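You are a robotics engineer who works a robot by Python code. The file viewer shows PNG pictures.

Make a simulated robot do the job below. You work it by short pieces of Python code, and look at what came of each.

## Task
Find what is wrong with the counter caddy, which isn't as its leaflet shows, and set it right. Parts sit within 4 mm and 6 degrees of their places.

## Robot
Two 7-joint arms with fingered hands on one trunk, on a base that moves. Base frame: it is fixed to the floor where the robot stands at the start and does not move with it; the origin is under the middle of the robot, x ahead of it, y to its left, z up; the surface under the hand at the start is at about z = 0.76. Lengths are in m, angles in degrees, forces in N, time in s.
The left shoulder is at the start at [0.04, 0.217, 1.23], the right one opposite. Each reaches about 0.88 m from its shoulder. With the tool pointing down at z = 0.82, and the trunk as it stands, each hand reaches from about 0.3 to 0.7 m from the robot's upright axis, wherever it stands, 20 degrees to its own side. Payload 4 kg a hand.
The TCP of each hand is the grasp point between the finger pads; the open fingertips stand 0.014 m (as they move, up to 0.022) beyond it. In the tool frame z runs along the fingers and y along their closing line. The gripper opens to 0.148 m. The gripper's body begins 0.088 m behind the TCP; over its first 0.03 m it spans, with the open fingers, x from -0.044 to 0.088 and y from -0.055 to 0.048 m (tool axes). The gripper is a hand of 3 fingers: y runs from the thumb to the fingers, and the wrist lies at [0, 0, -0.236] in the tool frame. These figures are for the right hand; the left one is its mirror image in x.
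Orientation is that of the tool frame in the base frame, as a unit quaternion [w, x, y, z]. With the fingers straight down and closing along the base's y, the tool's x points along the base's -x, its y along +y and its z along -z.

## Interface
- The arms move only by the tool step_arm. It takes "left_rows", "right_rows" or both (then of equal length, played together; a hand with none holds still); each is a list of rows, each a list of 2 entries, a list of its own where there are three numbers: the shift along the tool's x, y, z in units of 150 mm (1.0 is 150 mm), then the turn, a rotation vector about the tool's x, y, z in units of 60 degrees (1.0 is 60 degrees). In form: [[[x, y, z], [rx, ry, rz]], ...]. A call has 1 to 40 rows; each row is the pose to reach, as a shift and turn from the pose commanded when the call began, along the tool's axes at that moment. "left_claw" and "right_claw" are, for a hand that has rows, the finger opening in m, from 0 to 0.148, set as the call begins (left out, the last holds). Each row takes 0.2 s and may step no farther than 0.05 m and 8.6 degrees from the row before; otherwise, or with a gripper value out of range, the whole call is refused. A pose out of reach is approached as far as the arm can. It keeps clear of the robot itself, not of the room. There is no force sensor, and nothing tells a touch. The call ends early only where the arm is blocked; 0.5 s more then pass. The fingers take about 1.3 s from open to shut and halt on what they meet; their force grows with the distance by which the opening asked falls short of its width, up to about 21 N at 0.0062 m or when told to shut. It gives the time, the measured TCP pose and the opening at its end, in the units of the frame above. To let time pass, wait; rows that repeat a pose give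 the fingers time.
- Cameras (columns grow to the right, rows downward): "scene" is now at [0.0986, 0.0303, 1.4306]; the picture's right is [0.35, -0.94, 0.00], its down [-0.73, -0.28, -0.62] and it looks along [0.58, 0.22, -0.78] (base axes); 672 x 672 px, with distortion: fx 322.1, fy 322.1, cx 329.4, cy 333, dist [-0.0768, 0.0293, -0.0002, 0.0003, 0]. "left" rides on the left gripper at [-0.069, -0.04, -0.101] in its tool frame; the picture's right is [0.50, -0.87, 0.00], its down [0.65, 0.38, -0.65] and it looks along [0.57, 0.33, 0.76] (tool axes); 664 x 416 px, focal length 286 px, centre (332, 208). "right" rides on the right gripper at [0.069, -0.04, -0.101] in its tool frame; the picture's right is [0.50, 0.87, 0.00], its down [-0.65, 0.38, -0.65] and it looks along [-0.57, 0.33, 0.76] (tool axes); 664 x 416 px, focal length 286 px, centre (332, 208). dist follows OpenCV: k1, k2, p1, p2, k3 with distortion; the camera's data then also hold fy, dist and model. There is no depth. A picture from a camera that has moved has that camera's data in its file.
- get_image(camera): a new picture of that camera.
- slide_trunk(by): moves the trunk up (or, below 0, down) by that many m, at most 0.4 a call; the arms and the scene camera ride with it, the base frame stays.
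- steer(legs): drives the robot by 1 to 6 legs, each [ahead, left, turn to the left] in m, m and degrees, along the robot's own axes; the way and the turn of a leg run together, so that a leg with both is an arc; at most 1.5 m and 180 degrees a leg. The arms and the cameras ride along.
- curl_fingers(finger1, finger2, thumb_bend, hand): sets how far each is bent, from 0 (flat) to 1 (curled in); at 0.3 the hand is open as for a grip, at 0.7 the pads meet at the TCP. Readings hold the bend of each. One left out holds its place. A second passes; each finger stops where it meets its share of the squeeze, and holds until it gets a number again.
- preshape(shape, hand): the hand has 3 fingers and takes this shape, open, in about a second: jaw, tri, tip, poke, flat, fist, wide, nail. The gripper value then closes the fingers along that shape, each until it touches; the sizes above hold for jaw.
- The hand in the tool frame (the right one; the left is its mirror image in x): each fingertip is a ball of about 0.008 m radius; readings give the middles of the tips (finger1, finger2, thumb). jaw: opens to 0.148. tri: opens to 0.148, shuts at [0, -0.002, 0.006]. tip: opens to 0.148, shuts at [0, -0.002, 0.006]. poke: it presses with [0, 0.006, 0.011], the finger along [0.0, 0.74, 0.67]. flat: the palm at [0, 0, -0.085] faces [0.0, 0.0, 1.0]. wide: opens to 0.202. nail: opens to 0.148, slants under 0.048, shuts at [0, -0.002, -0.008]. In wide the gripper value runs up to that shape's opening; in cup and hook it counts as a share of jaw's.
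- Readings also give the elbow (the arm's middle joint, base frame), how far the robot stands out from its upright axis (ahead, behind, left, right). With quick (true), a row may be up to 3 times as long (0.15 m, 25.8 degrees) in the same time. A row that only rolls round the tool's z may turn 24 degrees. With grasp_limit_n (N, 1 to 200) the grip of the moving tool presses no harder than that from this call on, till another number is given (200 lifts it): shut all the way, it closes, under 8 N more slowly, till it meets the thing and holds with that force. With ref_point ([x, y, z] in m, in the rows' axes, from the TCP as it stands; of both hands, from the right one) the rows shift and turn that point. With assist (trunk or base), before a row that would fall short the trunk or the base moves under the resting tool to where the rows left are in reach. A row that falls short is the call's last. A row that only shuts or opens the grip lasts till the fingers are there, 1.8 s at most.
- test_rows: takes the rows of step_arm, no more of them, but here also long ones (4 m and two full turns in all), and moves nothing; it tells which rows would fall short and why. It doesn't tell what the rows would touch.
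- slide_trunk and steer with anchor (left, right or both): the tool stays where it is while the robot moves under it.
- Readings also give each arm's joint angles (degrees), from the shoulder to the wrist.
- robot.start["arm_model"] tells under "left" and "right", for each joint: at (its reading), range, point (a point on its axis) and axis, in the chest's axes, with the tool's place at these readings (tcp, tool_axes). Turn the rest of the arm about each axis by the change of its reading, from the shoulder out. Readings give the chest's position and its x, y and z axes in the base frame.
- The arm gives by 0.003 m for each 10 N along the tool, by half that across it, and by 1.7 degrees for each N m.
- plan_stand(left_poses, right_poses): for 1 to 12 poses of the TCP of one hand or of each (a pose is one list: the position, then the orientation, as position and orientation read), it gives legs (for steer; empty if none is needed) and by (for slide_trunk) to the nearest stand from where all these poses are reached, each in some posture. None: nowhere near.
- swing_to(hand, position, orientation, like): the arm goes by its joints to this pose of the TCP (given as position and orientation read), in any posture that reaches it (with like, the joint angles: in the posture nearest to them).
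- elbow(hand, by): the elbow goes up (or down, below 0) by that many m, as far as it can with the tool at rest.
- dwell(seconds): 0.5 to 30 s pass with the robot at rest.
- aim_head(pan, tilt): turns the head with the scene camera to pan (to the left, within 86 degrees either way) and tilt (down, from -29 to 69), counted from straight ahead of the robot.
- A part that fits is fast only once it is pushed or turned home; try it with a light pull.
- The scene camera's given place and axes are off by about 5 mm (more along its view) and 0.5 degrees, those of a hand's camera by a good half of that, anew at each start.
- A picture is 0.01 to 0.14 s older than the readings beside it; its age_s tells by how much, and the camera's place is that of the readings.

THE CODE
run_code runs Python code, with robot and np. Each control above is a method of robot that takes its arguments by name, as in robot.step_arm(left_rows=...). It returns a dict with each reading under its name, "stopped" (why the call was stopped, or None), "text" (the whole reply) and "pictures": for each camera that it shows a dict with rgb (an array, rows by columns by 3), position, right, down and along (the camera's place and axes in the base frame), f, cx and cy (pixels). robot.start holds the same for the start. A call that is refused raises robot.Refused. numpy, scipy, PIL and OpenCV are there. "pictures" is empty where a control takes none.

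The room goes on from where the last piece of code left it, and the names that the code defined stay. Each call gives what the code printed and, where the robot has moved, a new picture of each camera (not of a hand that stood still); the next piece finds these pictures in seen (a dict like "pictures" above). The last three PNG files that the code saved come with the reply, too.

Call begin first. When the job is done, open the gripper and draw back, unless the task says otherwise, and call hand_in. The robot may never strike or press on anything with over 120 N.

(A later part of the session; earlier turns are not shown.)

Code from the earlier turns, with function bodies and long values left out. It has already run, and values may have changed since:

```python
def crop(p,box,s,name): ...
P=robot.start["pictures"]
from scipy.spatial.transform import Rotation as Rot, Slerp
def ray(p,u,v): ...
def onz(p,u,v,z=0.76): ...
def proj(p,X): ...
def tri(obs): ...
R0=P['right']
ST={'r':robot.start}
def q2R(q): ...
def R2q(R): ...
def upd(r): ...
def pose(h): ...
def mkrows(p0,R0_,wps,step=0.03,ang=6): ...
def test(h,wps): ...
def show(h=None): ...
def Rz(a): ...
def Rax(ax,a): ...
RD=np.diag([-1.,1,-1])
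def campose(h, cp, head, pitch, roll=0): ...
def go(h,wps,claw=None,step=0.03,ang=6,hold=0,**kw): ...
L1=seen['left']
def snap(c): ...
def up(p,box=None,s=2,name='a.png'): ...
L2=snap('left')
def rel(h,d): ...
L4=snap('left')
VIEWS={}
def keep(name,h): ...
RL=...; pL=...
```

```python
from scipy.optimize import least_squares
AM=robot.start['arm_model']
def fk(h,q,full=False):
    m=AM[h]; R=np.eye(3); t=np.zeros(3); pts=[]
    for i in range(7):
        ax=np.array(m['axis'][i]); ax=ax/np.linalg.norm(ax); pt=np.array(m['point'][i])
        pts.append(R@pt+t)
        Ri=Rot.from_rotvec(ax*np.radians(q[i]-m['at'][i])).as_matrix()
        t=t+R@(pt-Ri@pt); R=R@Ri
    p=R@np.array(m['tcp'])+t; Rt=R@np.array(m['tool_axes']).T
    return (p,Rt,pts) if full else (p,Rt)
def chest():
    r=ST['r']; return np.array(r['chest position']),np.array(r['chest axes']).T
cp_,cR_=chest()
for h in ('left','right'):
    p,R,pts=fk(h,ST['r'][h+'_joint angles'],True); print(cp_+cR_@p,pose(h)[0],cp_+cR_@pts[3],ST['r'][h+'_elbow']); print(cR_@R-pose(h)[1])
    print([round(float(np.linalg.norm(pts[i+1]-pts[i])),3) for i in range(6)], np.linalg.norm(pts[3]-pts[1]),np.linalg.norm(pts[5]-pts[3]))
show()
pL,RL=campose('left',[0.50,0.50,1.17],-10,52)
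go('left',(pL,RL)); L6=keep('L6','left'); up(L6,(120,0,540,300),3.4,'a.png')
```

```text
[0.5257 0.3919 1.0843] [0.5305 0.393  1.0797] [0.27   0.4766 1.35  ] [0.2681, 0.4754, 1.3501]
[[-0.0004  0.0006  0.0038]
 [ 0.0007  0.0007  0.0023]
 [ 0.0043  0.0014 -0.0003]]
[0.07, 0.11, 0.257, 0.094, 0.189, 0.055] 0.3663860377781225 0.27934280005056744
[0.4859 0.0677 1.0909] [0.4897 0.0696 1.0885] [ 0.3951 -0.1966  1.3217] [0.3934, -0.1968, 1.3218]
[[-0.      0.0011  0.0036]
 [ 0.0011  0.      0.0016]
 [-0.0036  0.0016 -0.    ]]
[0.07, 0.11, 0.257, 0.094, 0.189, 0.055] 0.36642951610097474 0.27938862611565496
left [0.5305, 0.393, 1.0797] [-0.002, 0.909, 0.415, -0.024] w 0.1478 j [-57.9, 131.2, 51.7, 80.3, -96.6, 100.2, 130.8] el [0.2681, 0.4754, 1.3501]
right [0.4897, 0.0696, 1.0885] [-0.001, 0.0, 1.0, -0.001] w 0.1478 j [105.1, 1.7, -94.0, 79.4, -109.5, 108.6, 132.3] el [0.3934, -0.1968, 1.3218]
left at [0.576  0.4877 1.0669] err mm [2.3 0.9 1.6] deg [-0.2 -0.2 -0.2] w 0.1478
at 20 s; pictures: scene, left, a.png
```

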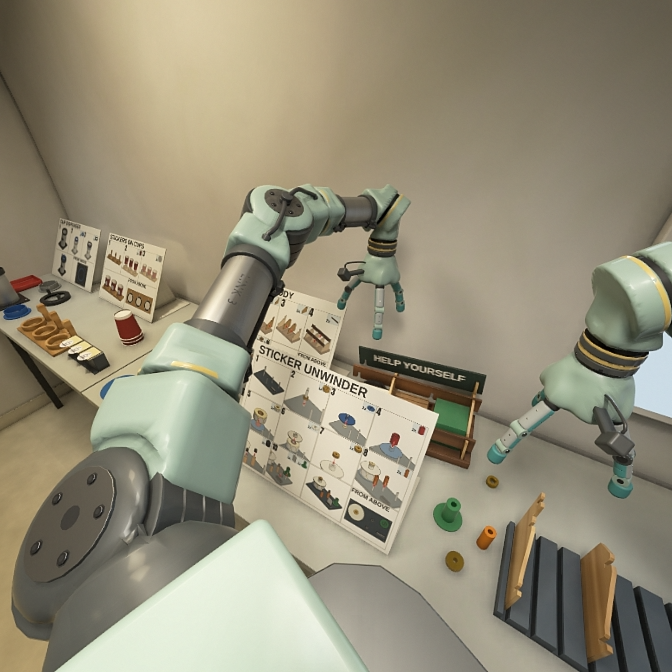

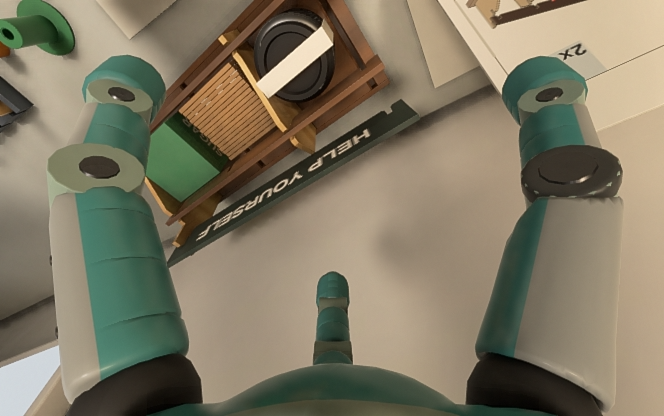

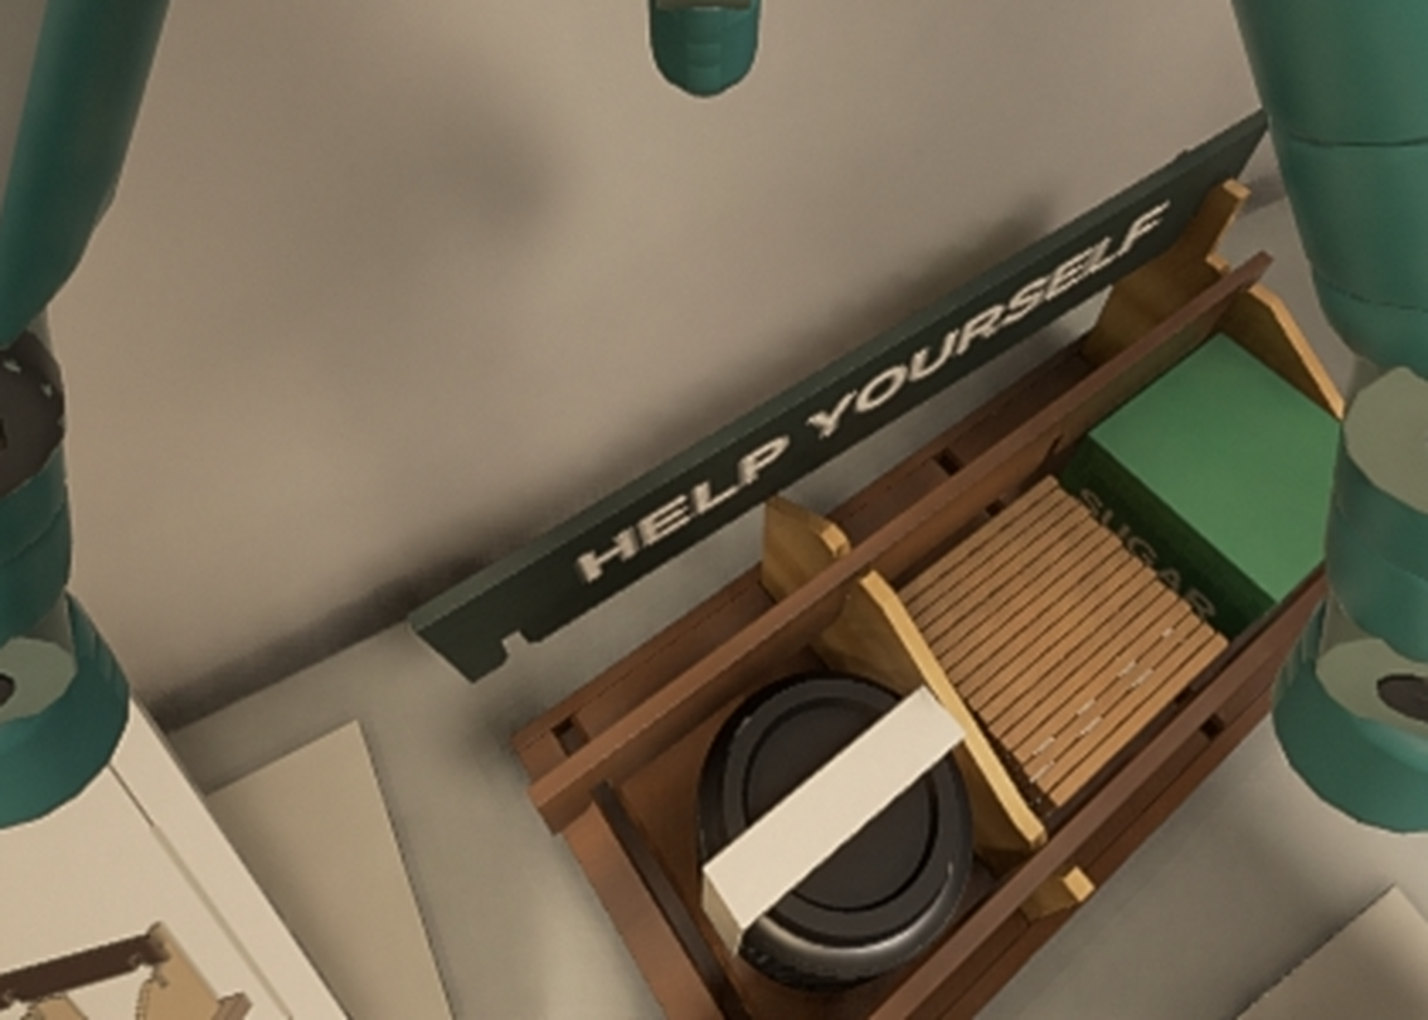

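```python
L4=VIEWS['L4']
def U(x,y,box=(120,0,540,300),s=3.4): return (box[2]-x/s, box[3]-y/s)
pts={'signTL':((331,330),(413,620)),'signBL':((390,420),(474,682)),'brTL':((349,492),(535,798)),'brTR':((1270,399),(1268,257)),'divFront':((726,797),(1076,884)),'greenBL':((990,478),(1088,433)),'greenBR':((1197,459),(1222,333)),'postTop':((1238,306),(1237,189)),'bandFL':((441,668),(742,928)),'bandBL':((442,613),(705,868)),'bandBR':((690,586),(923,686))}
for k,(a,b) in pts.items():
    print(k,tri([(L4,*U(*a)),(L6,*U(*b))]))
pR,RR=campose('right',[0.36,-0.16,1.07],19,55); print(pR); test('right',[(pR+[0,0,0.08],RR),(pR,RR)])
```

```text
signTL (array([0.6148, 0.5652, 0.9082]), [array([-0.2,  0.3]), array([ 0.1, -0.4])])
signBL (array([0.6161, 0.5595, 0.8482]), [array([-0.1,  0.1]), array([ 0. , -0.1])])
brTL (array([0.5698, 0.5383, 0.8829]), [array([-0.1,  0.1]), array([ 0.1, -0.2])])
brTR (array([0.7174, 0.2349, 0.8799]), [array([ 0., -0.]), array([0., 0.])])
divFront (array([0.5284, 0.3867, 0.8409]), [array([ 0.4, -0.6]), array([0.1, 0.9])])
greenBL (array([0.6669, 0.3252, 0.8525]), [array([-0.1,  0.2]), array([ 0. , -0.1])])
greenBR (array([0.7032, 0.2494, 0.8507]), [array([-0.1,  0.2]), array([ 0. , -0.2])])
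postTop (array([0.7247, 0.2612, 0.9159]), [array([ 0.2, -0.3]), array([-0. ,  0.3])])
bandFL (array([0.5324, 0.4878, 0.8579]), [array([-0.3,  0.4]), array([ 0.1, -0.6])])
bandBL (array([0.5481, 0.4952, 0.8615]), [array([-0.2,  0.3]), array([ 0.1, -0.4])])
bandBR (array([0.5857, 0.4188, 0.8593]), [array([-0.1,  0.2]), array([ 0. , -0.3])])
[ 0.4255 -0.1373  0.9616]
every row is in reach
right fingertips at the last pose, as now bent (base frame): [[0.362, -0.085, 0.96], [0.501, -0.112, 0.948], [0.408, -0.219, 0.96]]
at 20 s; pictures: scene
```

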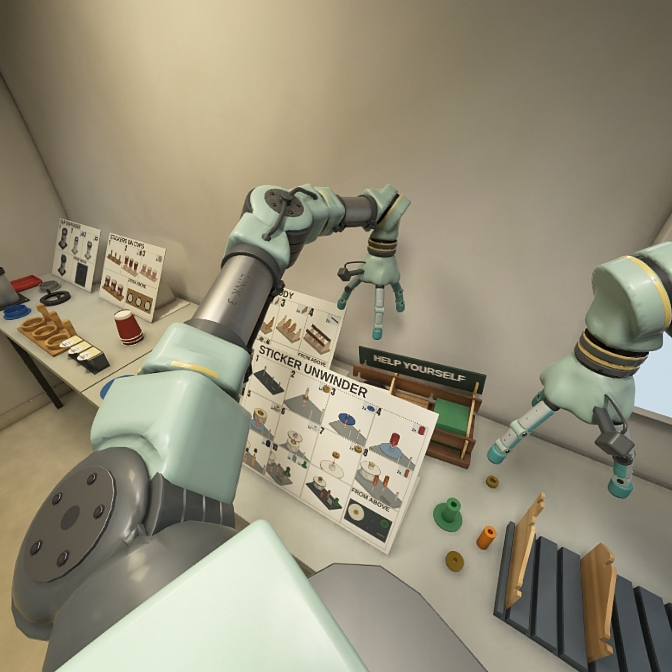

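```python
upd(robot.aim_head(pan=10,tilt=50))
pR,RR=campose('right',[0.36,-0.16,1.10],19,55)
go('right',[(pR+[0,0,0.08],RR),(pR,RR)]); R1=keep('R1','right'); up(R1,(120,0,540,300),3.4,'a.png')
pR,RR=campose('right',[0.42,-0.30,1.09],60,52); test('right',[(pR,RR)])
```

```text
right at [ 0.4257 -0.1384  0.9907] err mm [ 0.2 -1.1 -0.9] deg [0.3 0.  0.1] w 0.1478
every row is in reach
right fingertips at the last pose, as now bent (base frame): [[0.374, -0.236, 0.983], [0.497, -0.165, 0.977], [0.497, -0.307, 0.983]]
at 25 s; pictures: scene, right, a.png
```

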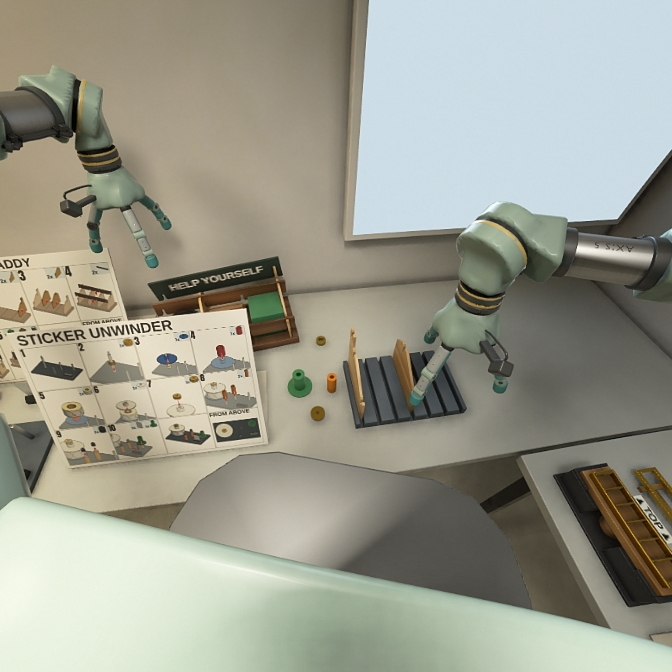

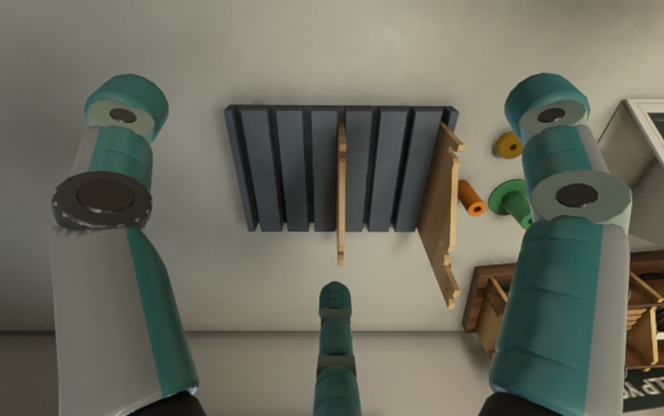

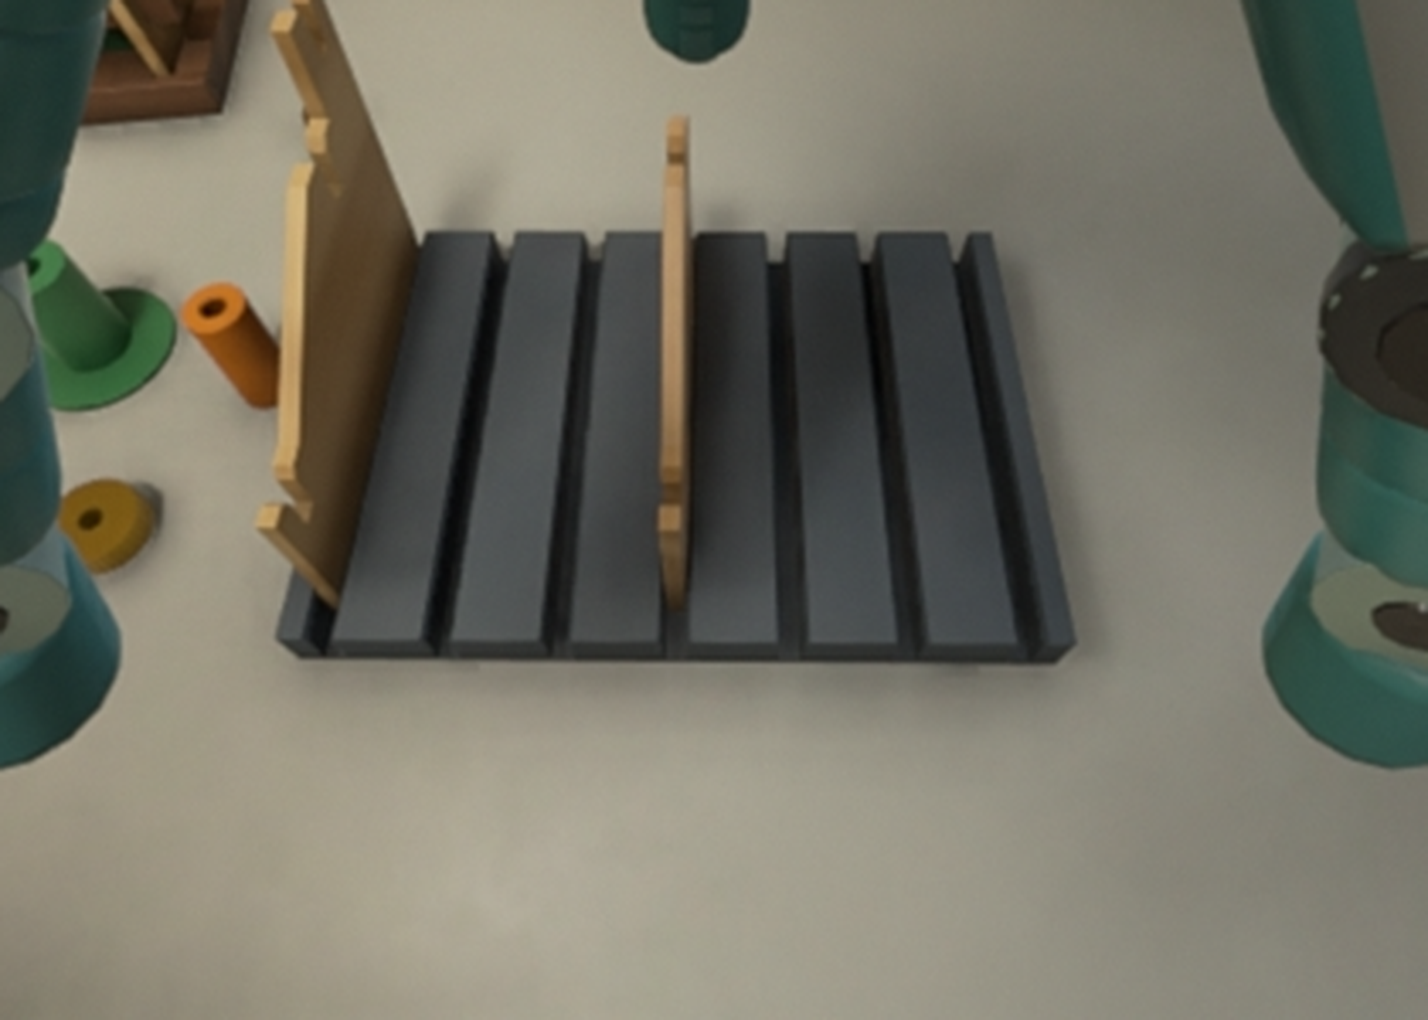

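```python
S3=keep('S3','scene')
pR,RR=campose('right',[0.42,-0.30,1.09],60,52)
go('right',[(pR,RR)]); R2=keep('R2','right'); up(R2,(120,0,540,300),3.4,'a.png')
pR,RR=campose('right',[0.56,-0.29,1.02],100,46); print(pR); test('right',[(pR,RR)]); show('right')
```

```text
right at [ 0.4555 -0.2365  0.9878] err mm [-1.8 -1.4  2.5] deg [-0.1 -0.1 -0.1] w 0.1478
[ 0.545  -0.2059  0.9237]
every row is in reach
right fingertips at the last pose, as now bent (base frame): [[0.482, -0.257, 0.915], [0.531, -0.124, 0.922], [0.622, -0.233, 0.915]]
right [0.4555, -0.2365, 0.9878] [-0.016, -0.258, 0.966, -0.018] w 0.1478 j [101.5, 46.0, -106.7, 112.1, -115.9, 98.4, 94.3] el [0.3101, -0.4589, 1.2748]
at 27 s; pictures: scene, right, a.png
```

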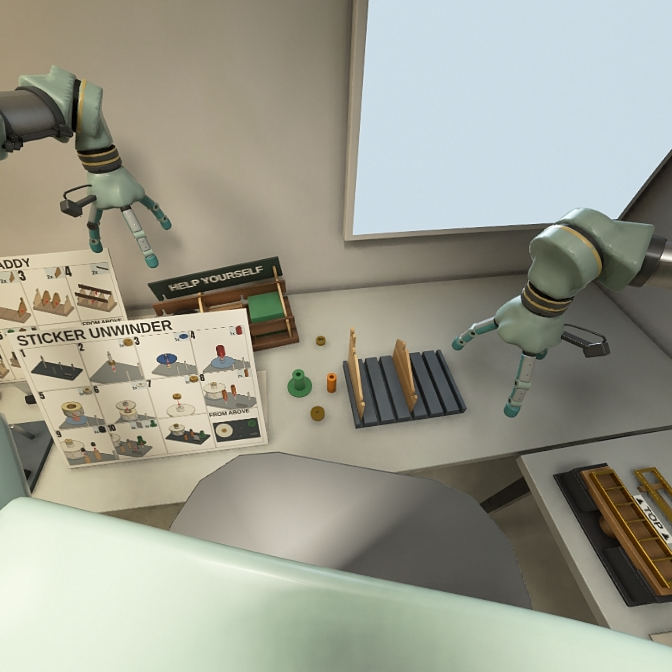

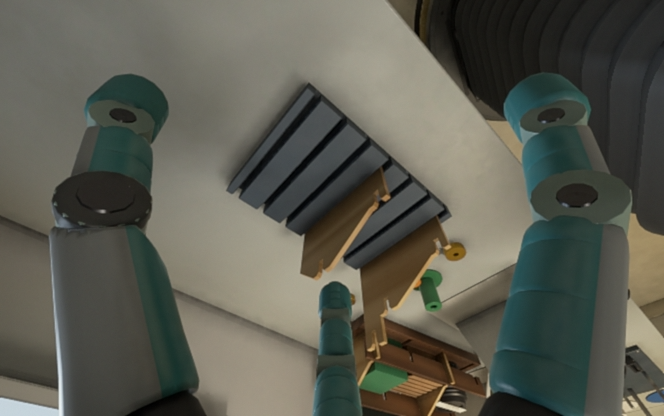

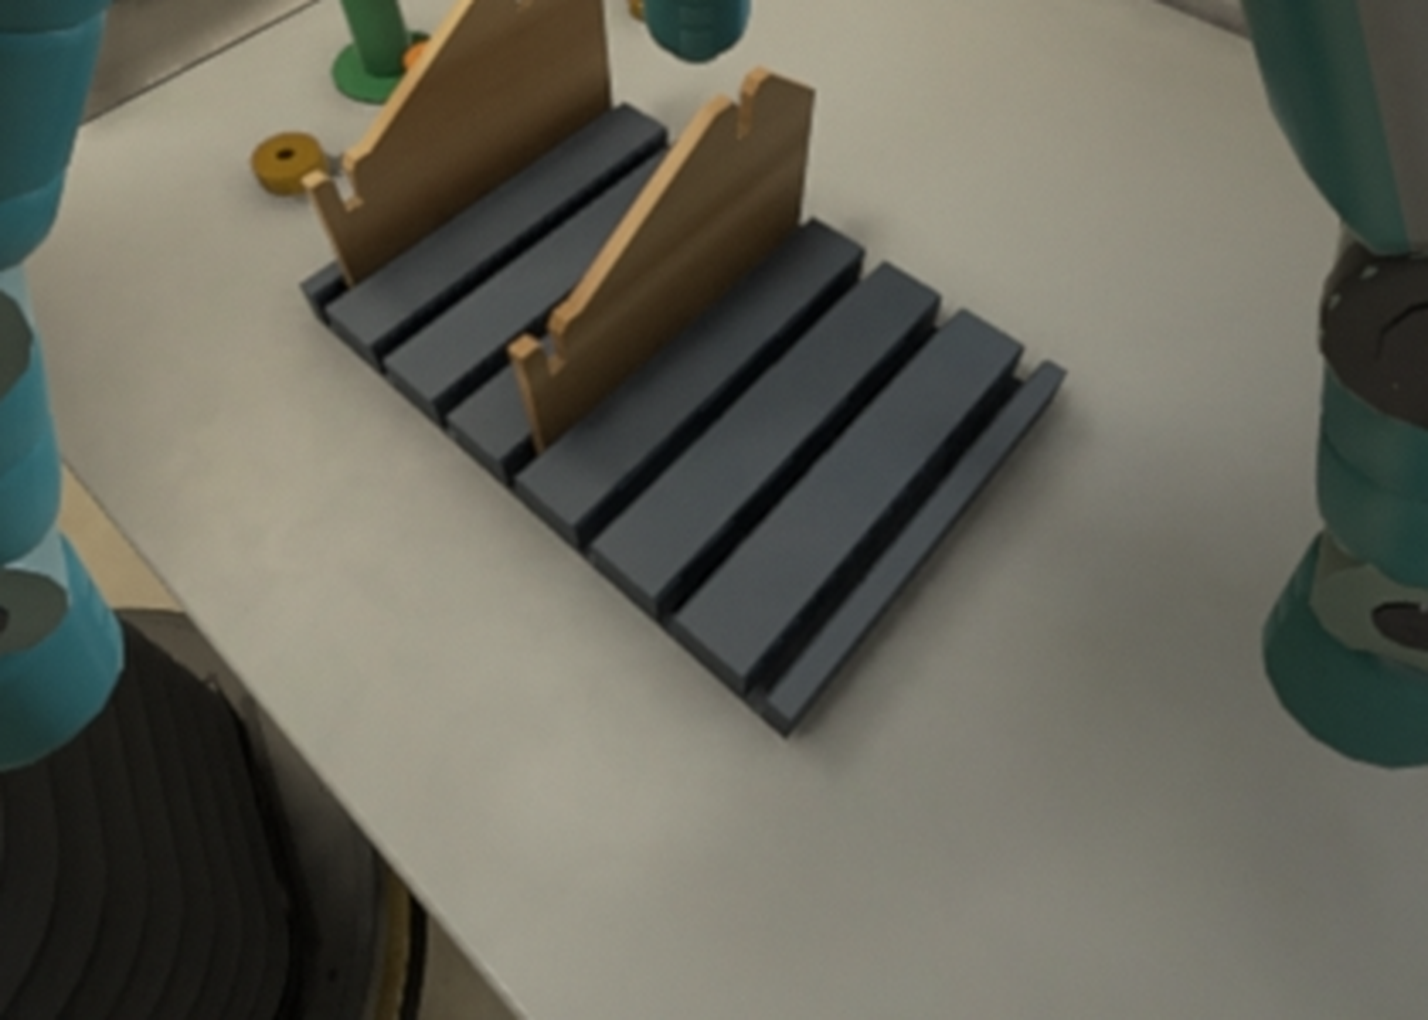

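```python
pts={'rackFL':((277,636),(301,287)),'rackFR':((1076,643),(789,727)),'rackBR':((990,233),(1066,371)),'divFrontTop':((669,515),(523,347)),'divBackTop':((678,123),(757,75)),'endFrontTop':((270,514),(315,179)),'r2BL':((427,232),(624,103)),'r2FL':((332,640),(326,306))}
for k,(a,b) in pts.items():
    print(k,tri([(R1,*U(*a)),(R2,*U(*b))]))
pR,RR=campose('right',[0.59,-0.29,1.03],109,40); print(pR)
go('right',[(pR,RR)]); R3=keep('R3','right'); up(R3,(160,0,510,300),4,'a.png')
```

```text
rackFL (array([0.4043, 0.0028, 0.7853]), [array([ 0.1, -1.5]), array([-0.8,  0.9])])
rackFR (array([ 0.4847, -0.2413,  0.785 ]), [array([-0.4, -2.1]), array([-1.2,  1.9])])
rackBR (array([ 0.6459, -0.1862,  0.787 ]), [array([ 0. , -0.6]), array([-0.4,  0.6])])
divFrontTop (array([ 0.4616, -0.1132,  0.8426]), [array([-0.1, -1.6]), array([-0.8,  1.2])])
divBackTop (array([ 0.5689, -0.0784,  0.8849]), [array([-0.1, -1.9]), array([-0.8,  1.6])])
endFrontTop (array([ 0.4256, -0.0056,  0.8429]), [array([ 0.1, -1.2]), array([-0.6,  0.8])])
r2BL (array([0.5701, 0.0374, 0.7875]), [array([-0. , -0.8]), array([-0.3,  0.6])])
r2FL (array([ 0.4095, -0.0155,  0.7882]), [array([ 0.1, -0.5]), array([-0.3,  0.3])])
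[ 0.5589 -0.2002  0.9432]
right at [ 0.5608 -0.2001  0.9432] err mm [1.9 0.1 0. ] deg [-0.3 -0.   0. ] w 0.1478
at 29 s; pictures: scene, right, a.png
```

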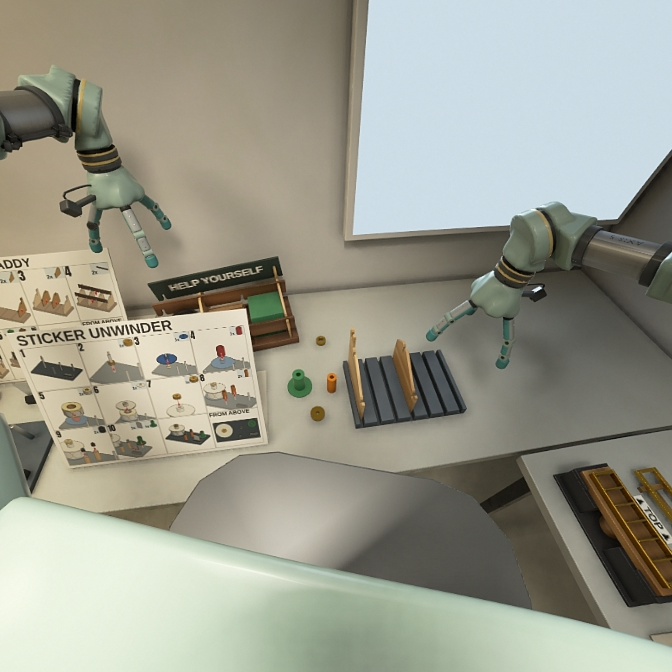

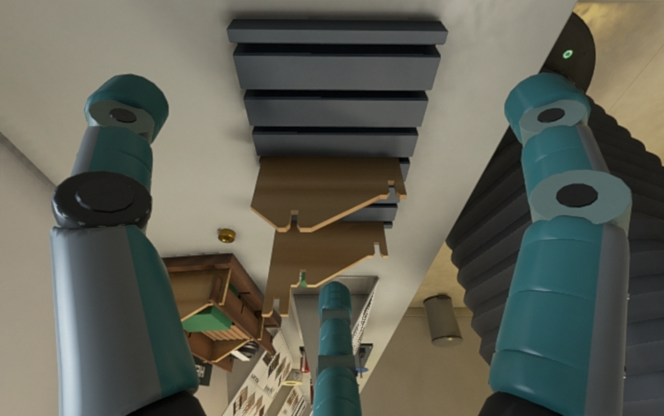

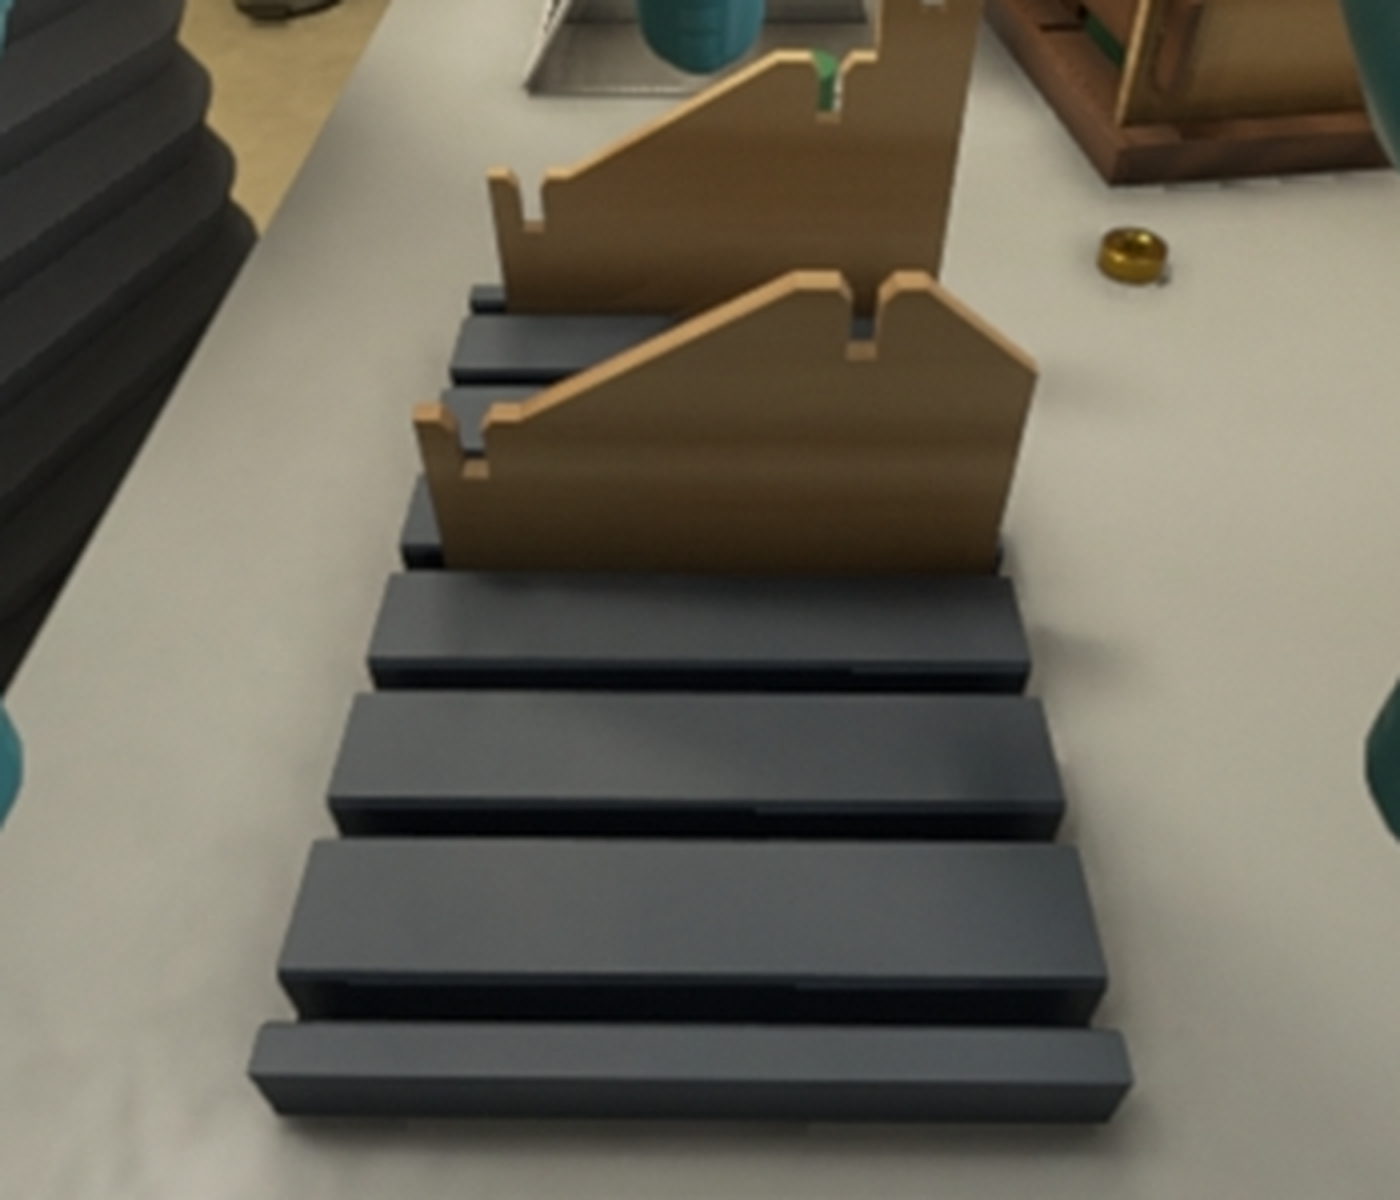

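```python
pts={'slBL':((724,524),(893,592)),'slBR':((940,502),(1055,476)),'slFR':((1003,712),(1229,644)),'slFL':((748,750),(1058,805)),'baseBL':((430,530),(513,741)),'greenFL':((1063,700),(1280,603))}
for k,(a,b) in pts.items():
    print(k,tri([(L4,*U(*a)),(L6,*U(*b))]))
def nt(X): X=np.array(X); a=np.radians(18.7); return np.array([X[0]*np.cos(a)+X[1]*np.sin(a),-X[0]*np.sin(a)+X[1]*np.cos(a),X[2]])
for uv in [(518,457),(672,429),(400,472),(100,513),(620,670),(591,275),(300,294)]: print(uv,onz(S3,*uv),nt(onz(S3,*uv)))
for uv in [(388,0),(490,125)]: print(nt(onz(R2,*uv)))
print(nt(onz(R1,300,330)))
def ik(h,p,R,cpos,head,q0,elz=None):
    Rc=Rz(head); pc=Rc.T@(np.array(p)-cpos); Rt=Rc.T@R
    lo,hi=np.array(AM[h]['range']).T
    def f(q):
        pp,RR,pts=fk(h,q,True)
        e=np.r_[(pp-pc)*1000,Rot.from_matrix(RR@Rt.T).as_rotvec()*300,(q-np.array(q0))*0.002]
        return e
    s=least_squares(f,np.clip(q0,lo+1,hi-1),bounds=(lo,hi))
    pp,RR,pts=fk(h,s.x,True)
    return s.x,np.linalg.norm(s.fun[:6]),cpos+Rc@pts[3]
def Rtool(yhead):  # tool down, tool y pointing at heading yhead
    return Rz(yhead-90)@RD
targets=dict(sign=([0.68,0.405,0.91],25.9),signup=([0.68,0.405,1.08],25.9),brail=([0.644,0.387,0.87],25.9),frail=([0.56,0.345,0.83],25.9),endp=([0.57,0.52,0.86],115.9),div=([0.645,0.335,0.86],115.9),rack1=([0.5,0.017,0.86],108.7),rack4=([0.535,-0.09,0.86],108.7),rack7=([0.56,-0.2,0.81],108.7))
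for head in (-15,-25,-35):
  print('head',head)
  for k,(p,yh) in targets.items():
    q,e,el=ik('left',p,Rtool(yh),np.array([0,0,1.23]),head,[105,20,94,80,-110,108,0])
    q2,e2,el2=ik('left',p,Rtool(yh),np.array([0,0,1.23]),head,[105,20,-94,80,-110,108,0])
    print(k,np.round(q),round(e,1),el, '|',np.round(q2),round(e2,1),el2)
```

```text
slBL (array([0.6194, 0.4164, 0.8475]), [array([-0.8,  1.4]), array([ 0. , -1.8])])
slBR (array([0.6556, 0.3408, 0.8439]), [array([-0.1,  0.3]), array([ 0. , -0.3])])
slFR (array([0.586 , 0.3051, 0.8393]), [array([-0. ,  0.1]), array([ 0. , -0.1])])
slFL (array([0.5473, 0.3837, 0.8393]), [array([-0.8,  1.4]), array([-0.1, -1.8])])
baseBL (array([0.617 , 0.5618, 0.7542]), [array([-2. ,  2.9]), array([ 0.5, -4.3])])
greenFL (array([0.5921, 0.2891, 0.8525]), [array([-0.2,  0.5]), array([-0. , -0.5])])
(518, 457) [ 0.3903 -0.3375  0.76  ] [ 0.2615 -0.4449  0.76  ]
(672, 429) [ 0.5122 -0.7     0.76  ] [ 0.2607 -0.8273  0.76  ]
(400, 472) [ 0.3206 -0.0917  0.76  ] [ 0.2742 -0.1896  0.76  ]
(100, 513) [0.1382 0.4662 0.76  ] [0.2804 0.3973 0.76  ]
(620, 670) [ 0.0926 -0.4227  0.76  ] [-0.0478 -0.43    0.76  ]
(591, 275) [ 1.0573 -0.7063  0.76  ] [ 0.775 -1.008  0.76 ]
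(300, 294) [0.7911 0.2268 0.76  ] [ 0.8221 -0.0388  0.76  ]
[ 0.2754 -0.3727  0.76  ]
[ 0.2762 -0.1893  0.76  ]
[ 0.8435 -0.3305  0.76  ]
head -15
sign [ 96.  27. 147.  35.  12.  77. 154.] 0.0 [0.4447 0.2868 1.2387] | [  93.   51. -123.   45.  -90.   82. -172.] 12.1 [0.401  0.3904 1.2283]
signup [112.  24. 136.  35.   3.  97. 146.] 0.0 [0.4311 0.2797 1.3349] | [ 120.   51. -140.   55.  -90.   94. -172.] 27.7 [0.3753 0.4014 1.3363]
brail [ 95.  18. 136.  55.  35.  66. 144.] 0.0 [0.4535 0.2366 1.2439] | [  83.   56. -107.   55. -104.   83. -165.] 0.0 [0.3816 0.416  1.1969]
frail [ 82.  -2. 112.  84.  73.  80. 114.] 0.0 [0.4419 0.1162 1.1738] | [  85.   65. -115.   84. -109.   71. -139.] 0.0 [0.3452 0.4585 1.2035]
endp [  99.   35.  142.   57. -119.  -60.   75.] 0.0 [0.4265 0.3396 1.2534] | [  79.   71. -104.   57. -102.   80.  -88.] 0.0 [0.3118 0.4868 1.1971]
div [  99.   16.  147.   60.   27.   57. -116.] 0.0 [0.4539 0.2177 1.2622] | [  81.   53. -103.   60. -108.   83.  -67.] 0.0 [0.3903 0.4023 1.1885]
rack1 [ 104.  -23.  147.   89.   55.   56. -122.] 61.2 [ 0.3833 -0.0132  1.2895] | [  83.   32. -106.   99. -124.   86.  -12.] 0.0 [0.4445 0.2755 1.1858]
rack4 [ 90. -23. 147.  39.  19.  79. -80.] 70.8 [ 0.3872 -0.0141  1.2056] | [  82.   14. -104.   76. -119.   87.  -19.] 0.0 [0.4501 0.1633 1.1775]
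rack7 [ 72. -23. 147.   2.   3.  86. -59.] 13.9 [ 0.3646 -0.0078  1.104 ] | [  73.  -15. -101.   20. -114.   86.  -44.] 0.0 [ 0.374  -0.0085  1.1279]
head -25
sign [101.  33. 136.  51.  26.  71. 144.] 0.0 [0.4798 0.2518 1.2659] | [  98.   66. -128.   51.  -90.   81. -172.] 1.2 [0.4149 0.3997 1.2368]
signup [114.  27. 114.  51.  22.  95. 133.] 0.0 [0.4655 0.2295 1.3497] | [ 133.   66. -147.   61. -100.   99. -172.] 19.9 [0.385  0.416  1.3272]
brail [ 95.  25. 127.  65.  48.  68. 131.] 0.0 [0.4878 0.2016 1.2444] | [  84.   73. -110.   65. -103.   79. -160.] 0.0 [0.3883 0.4302 1.2094]
frail [ 77.   6. 107.  91.  77.  90. 103.] 0.0 [0.4671 0.093  1.1422] | [  85.   80. -117.   91. -110.   69. -136.] 0.0 [0.3529 0.4632 1.2112]
endp [ 105.   47.  138.   64. -122.  -55.   68.] 0.0 [0.4507 0.337  1.2699] | [  82.   87. -112.   64.  -97.   75.  -86.] 0.0 [0.3191 0.4878 1.2142]
div [ 105.   28.  147.   70.   28.   48. -119.] 0.0 [0.4826 0.2143 1.2883] | [  82.   70. -106.   70. -107.   79.  -61.] 0.0 [0.3999 0.4165 1.2022]
rack1 [ 107.  -23.  147.  106.   72.   47. -131.] 14.2 [ 0.3713 -0.0778  1.3101] | [  83.   45. -106.  108. -126.   85.   -5.] 0.0 [0.4725 0.2787 1.1895]
rack4 [102. -23. 147.  77.  46.  57. -98.] 41.8 [ 0.3769 -0.0803  1.2773] | [  82.   28. -104.   87. -121.   86.  -11.] 0.0 [0.4852 0.1711 1.1815]
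rack7 [ 85. -23. 147.  35.  20.  69. -63.] 20.4 [ 0.3757 -0.0796  1.1757] | [  76.    6. -102.   51. -116.   84.  -24.] 0.0 [0.4475 0.0384 1.1381]
head -35
sign [104.  42. 127.  59.  33.  69. 136.] 0.0 [0.5082 0.2269 1.2752] | [  90.   84. -110.   59. -105.   87. -171.] 0.0 [0.4114 0.4134 1.2217]
signup [114.  35. 100.  59.  31.  97. 122.] 0.0 [0.4978 0.1953 1.3446] | [ 150.   83. -147.   68. -127.  115. -172.] 39.3 [0.4007 0.4207 1.2727]
brail [ 94.  34. 121.  72.  55.  70. 121.] 0.0 [0.5173 0.1767 1.2388] | [  86.   88. -112.   72. -103.   77. -159.] 0.0 [0.3922 0.4313 1.2181]
frail [ 72.  17. 106.  96.  79.  98.  95.] 0.0 [0.4912 0.0792 1.1168] | [  82.   95. -115.   96. -111.   66. -136.] 0.0 [0.3567 0.4586 1.2199]
endp [ 113.   60.  131.   67. -124.  -52.   63.] 0.0 [0.4674 0.3349 1.2781] | [  93.  102. -122.   67.  -99.   75.  -87.] 0.0 [0.32   0.4801 1.2138]
div [ 114.   44.  147.   77.   18.   39. -114.] 0.0 [0.5007 0.2322 1.3116] | [  84.   85. -111.   77. -105.   75.  -59.] 0.0 [0.4066 0.4178 1.2154]
rack1 [ 101.  -23.  135.  116.   83.   58. -144.] 0.0 [ 0.3611 -0.1416  1.2789] | [  82.   59. -107.  116. -129.   84.   -0.] 0.0 [0.4949 0.2779 1.1954]
rack4 [ 106.  -22.  147.   97.   63.   46. -108.] 0.0 [ 0.3566 -0.1395  1.3048] | [  82.   42. -104.   97. -123.   85.   -4.] 0.0 [0.5147 0.1735 1.1862]
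rack7 [ 94. -23. 147.  67.  42.  51. -76.] 0.0 [ 0.3612 -0.1453  1.2341] | [  76.   22. -102.   67. -119.   82.  -13.] 0.0 [0.4924 0.0522 1.145 ]
at 29 s; pictures: none, as the robot has not moved
```

```python
X,res=tri([(S3,345,240),(R0,238,300),(L1,52,275)]); print('window',X,nt(X),res)
X,res=tri([(S3,345,240),(R0,238,300)]); print('window',X,nt(X),res)
for z in (0.8,0.9,1.0):
    print(z,[np.round(onz(S3,*uv,z)[:2],3).tolist() for uv in [(172,530),(200,482),(237,454),(280,452),(440,478),(480,503),(510,545),(530,600)]])
pR,RR=campose('right',[0.52,-0.27,1.08],150,45); test('right',[(pR,RR)])
go('right',[(pR,RR)]); R4=keep('R4','right'); up(R4,None,2,'a.png')
```

```text
window [0.7893 0.0959 0.9712] [ 0.7784 -0.1622  0.9712] [array([ 0.4, -1.4]), array([ 1.7, -2.7]), array([-0.4,  0.3])]
window [0.7412 0.0887 1.0018] [ 0.7305 -0.1537  1.0018] [array([ 1.1, -0.7]), array([ 2.4, -0.9])]
0.8 [[0.137, 0.298], [0.222, 0.282], [0.286, 0.232], [0.306, 0.149], [0.309, -0.161], [0.275, -0.232], [0.216, -0.276], [0.145, -0.294]]
0.9 [[0.132, 0.253], [0.203, 0.24], [0.257, 0.197], [0.274, 0.128], [0.276, -0.133], [0.248, -0.193], [0.198, -0.23], [0.139, -0.245]]
1.0 [[0.127, 0.208], [0.185, 0.198], [0.229, 0.163], [0.242, 0.107], [0.244, -0.105], [0.221, -0.154], [0.181, -0.184], [0.132, -0.196]]
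every row is in reach
right fingertips at the last pose, as now bent (base frame): [[0.442, -0.308, 0.975], [0.372, -0.185, 0.985], [0.513, -0.184, 0.975]]
right at [ 0.4427 -0.2266  0.9843] err mm [-1.8  0.  -0.9] deg [0.2 0.4 0.2] w 0.1478
at 31 s; pictures: scene, right, a.png
```

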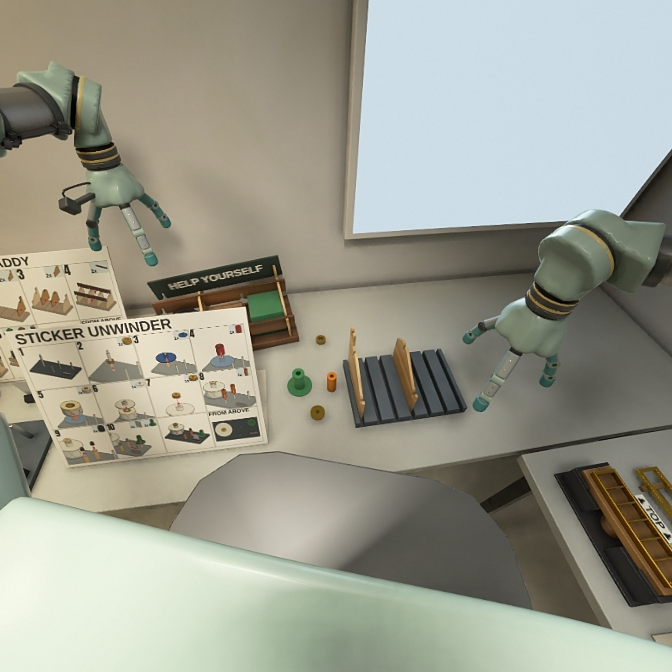

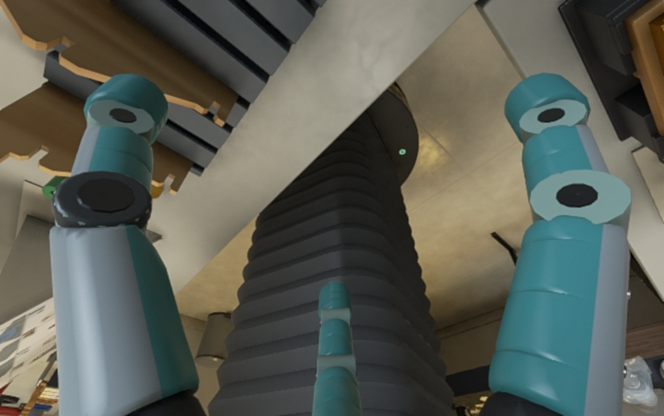

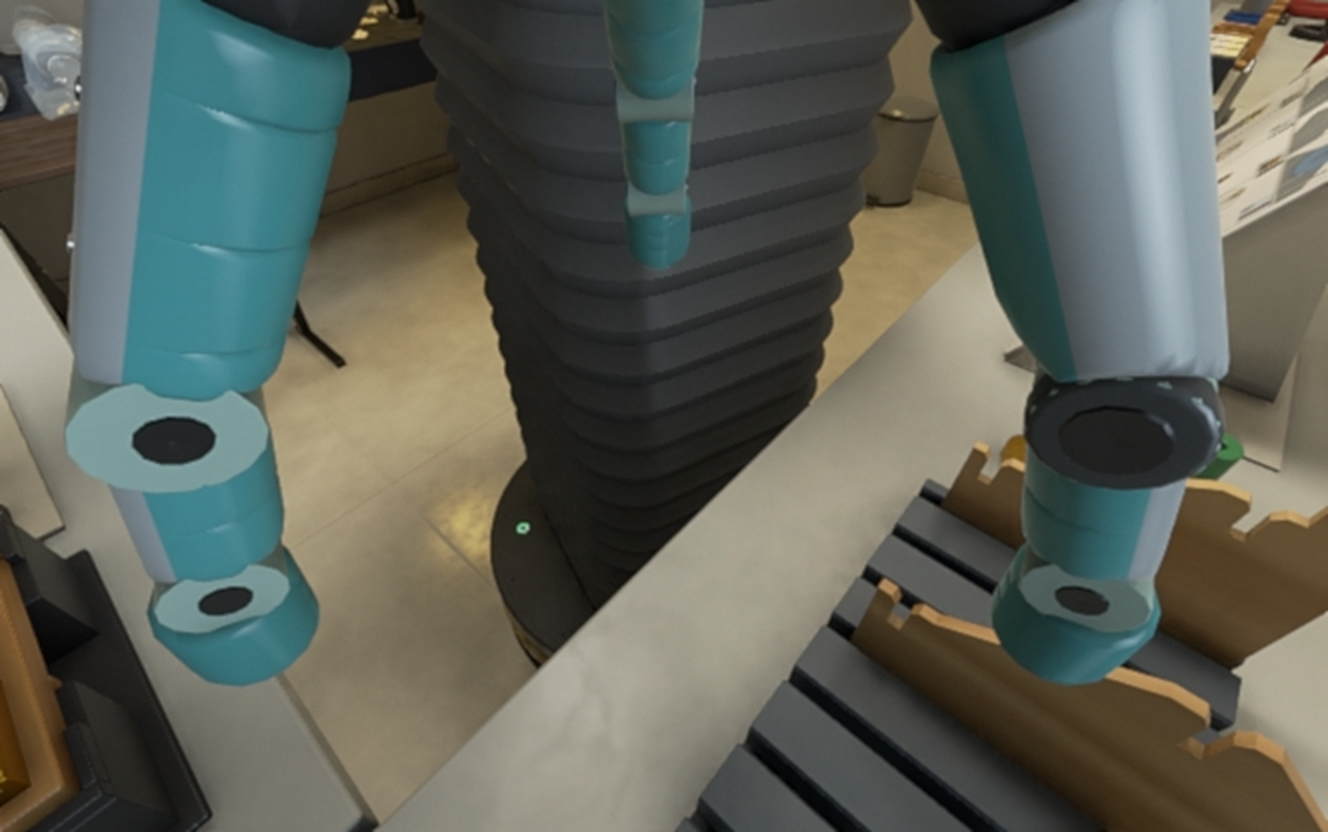

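```python
def tang(p,u,v):
    o,d=ray(p,u,v); dh=d[:2]/np.linalg.norm(d[:2]); s=-(o[:2]@dh); c=o[:2]+s*dh
    return round(float(np.linalg.norm(c)),3), round(float(np.degrees(np.arctan2(c[1],c[0])))), round(float(o[2]+s*d[2]/np.linalg.norm(d[:2])),2)
for p,uvs in [(R4,[(238,293),(217,382),(256,222),(430,307),(445,365),(410,232)]),(R3,[(447,242),(452,270),(470,325),(480,350)]),(R2,[(457,30),(480,90)]),(P['left'],[(480,65),(510,170)])]:
    print([tang(p,*uv) for uv in uvs])
crop(R0,(200,270,280,340),10,'a.png'); crop(L1,(10,245,90,315),10,'b.png'); crop(S3,(310,205,390,275),10,'c.png')
```

```text
[(0.221, 40, 0.81), (0.219, 41, 0.96), (0.221, 40, 0.62), (0.173, -100, 0.83), (0.173, -100, 0.93), (0.17, -100, 0.64)]
[(0.216, 45, 0.66), (0.223, 44, 0.74), (0.221, 44, 0.85), (0.217, 45, 0.9)]
[(0.094, 44, -0.23), (0.209, 30, 0.26)]
[(0.055, 122, 0.25), (0.177, 108, 0.72)]
at 31 s; pictures: a.png, b.png, c.png
```

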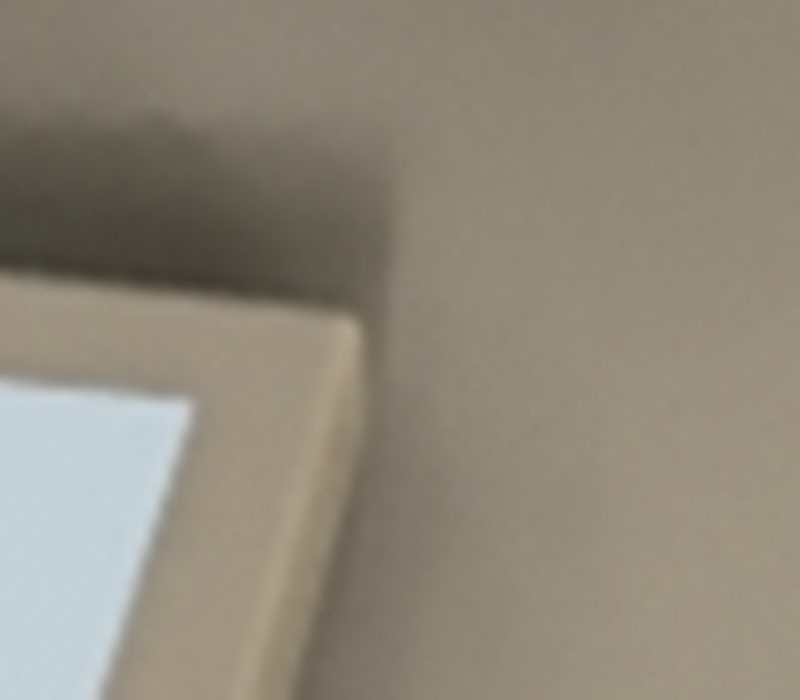

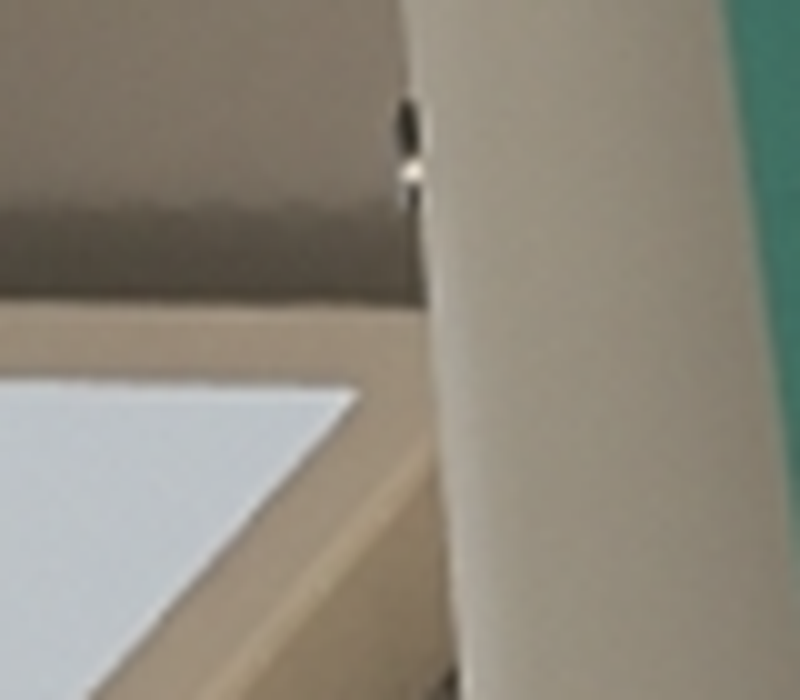

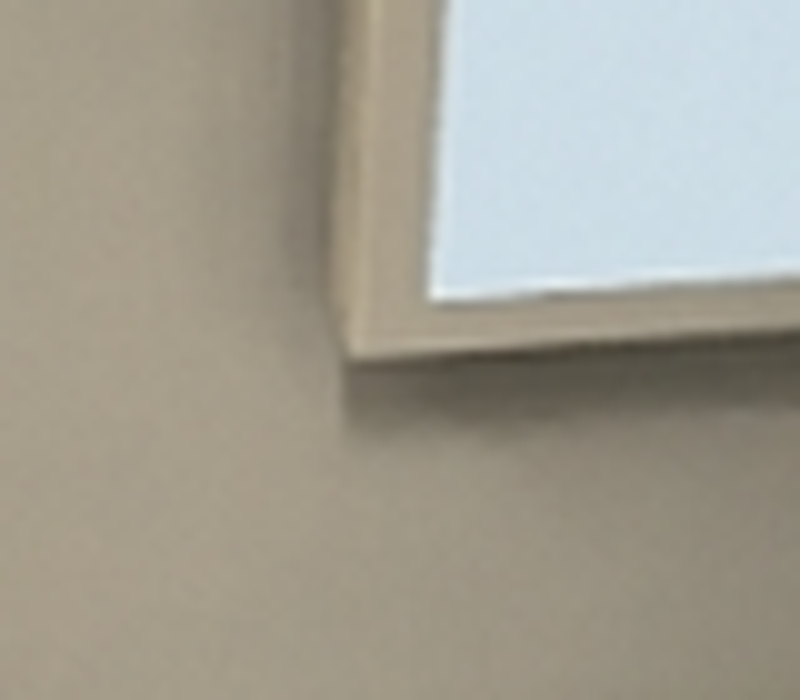

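```python
o=[(R0,219.2,310.0),(L1,46.0,284.0),(S3,352.7,235.0)]
for oo in (o,o[:2],o[1:]):
    X,res=tri(oo); print(X,nt(X),res)
print(nt(onz(L4,300,183)),nt(onz(L4,470,185)),nt(onz(L4,470,193)),nt(onz(L2,620,175)),nt(onz(R1,300,330)),nt(onz(R1,300,335)))
crop(L4,(420,160,520,220),10,'a.png')
```

```text
[0.8186 0.0803 0.9726] [ 0.8011 -0.1864  0.9726] [array([ 3. , -4.9]), array([-1. ,  0.1]), array([ 0.5, -2.7])]
[0.8242 0.0792 0.9735] [ 0.8061 -0.1892  0.9735] [array([ 1. , -2.7]), array([-1.2,  2.3])]
[0.8162 0.0813 0.9698] [ 0.7992 -0.1847  0.9698] [array([ 0.5, -2. ]), array([-0.1, -1.3])]
[0.8326 0.1471 0.76  ] [0.8345 0.4498 0.76  ] [0.8518 0.4551 0.76  ] [0.8271 1.105  0.76  ] [ 0.8435 -0.3305  0.76  ] [ 0.8621 -0.3316  0.76  ]
at 31 s; pictures: a.png
```

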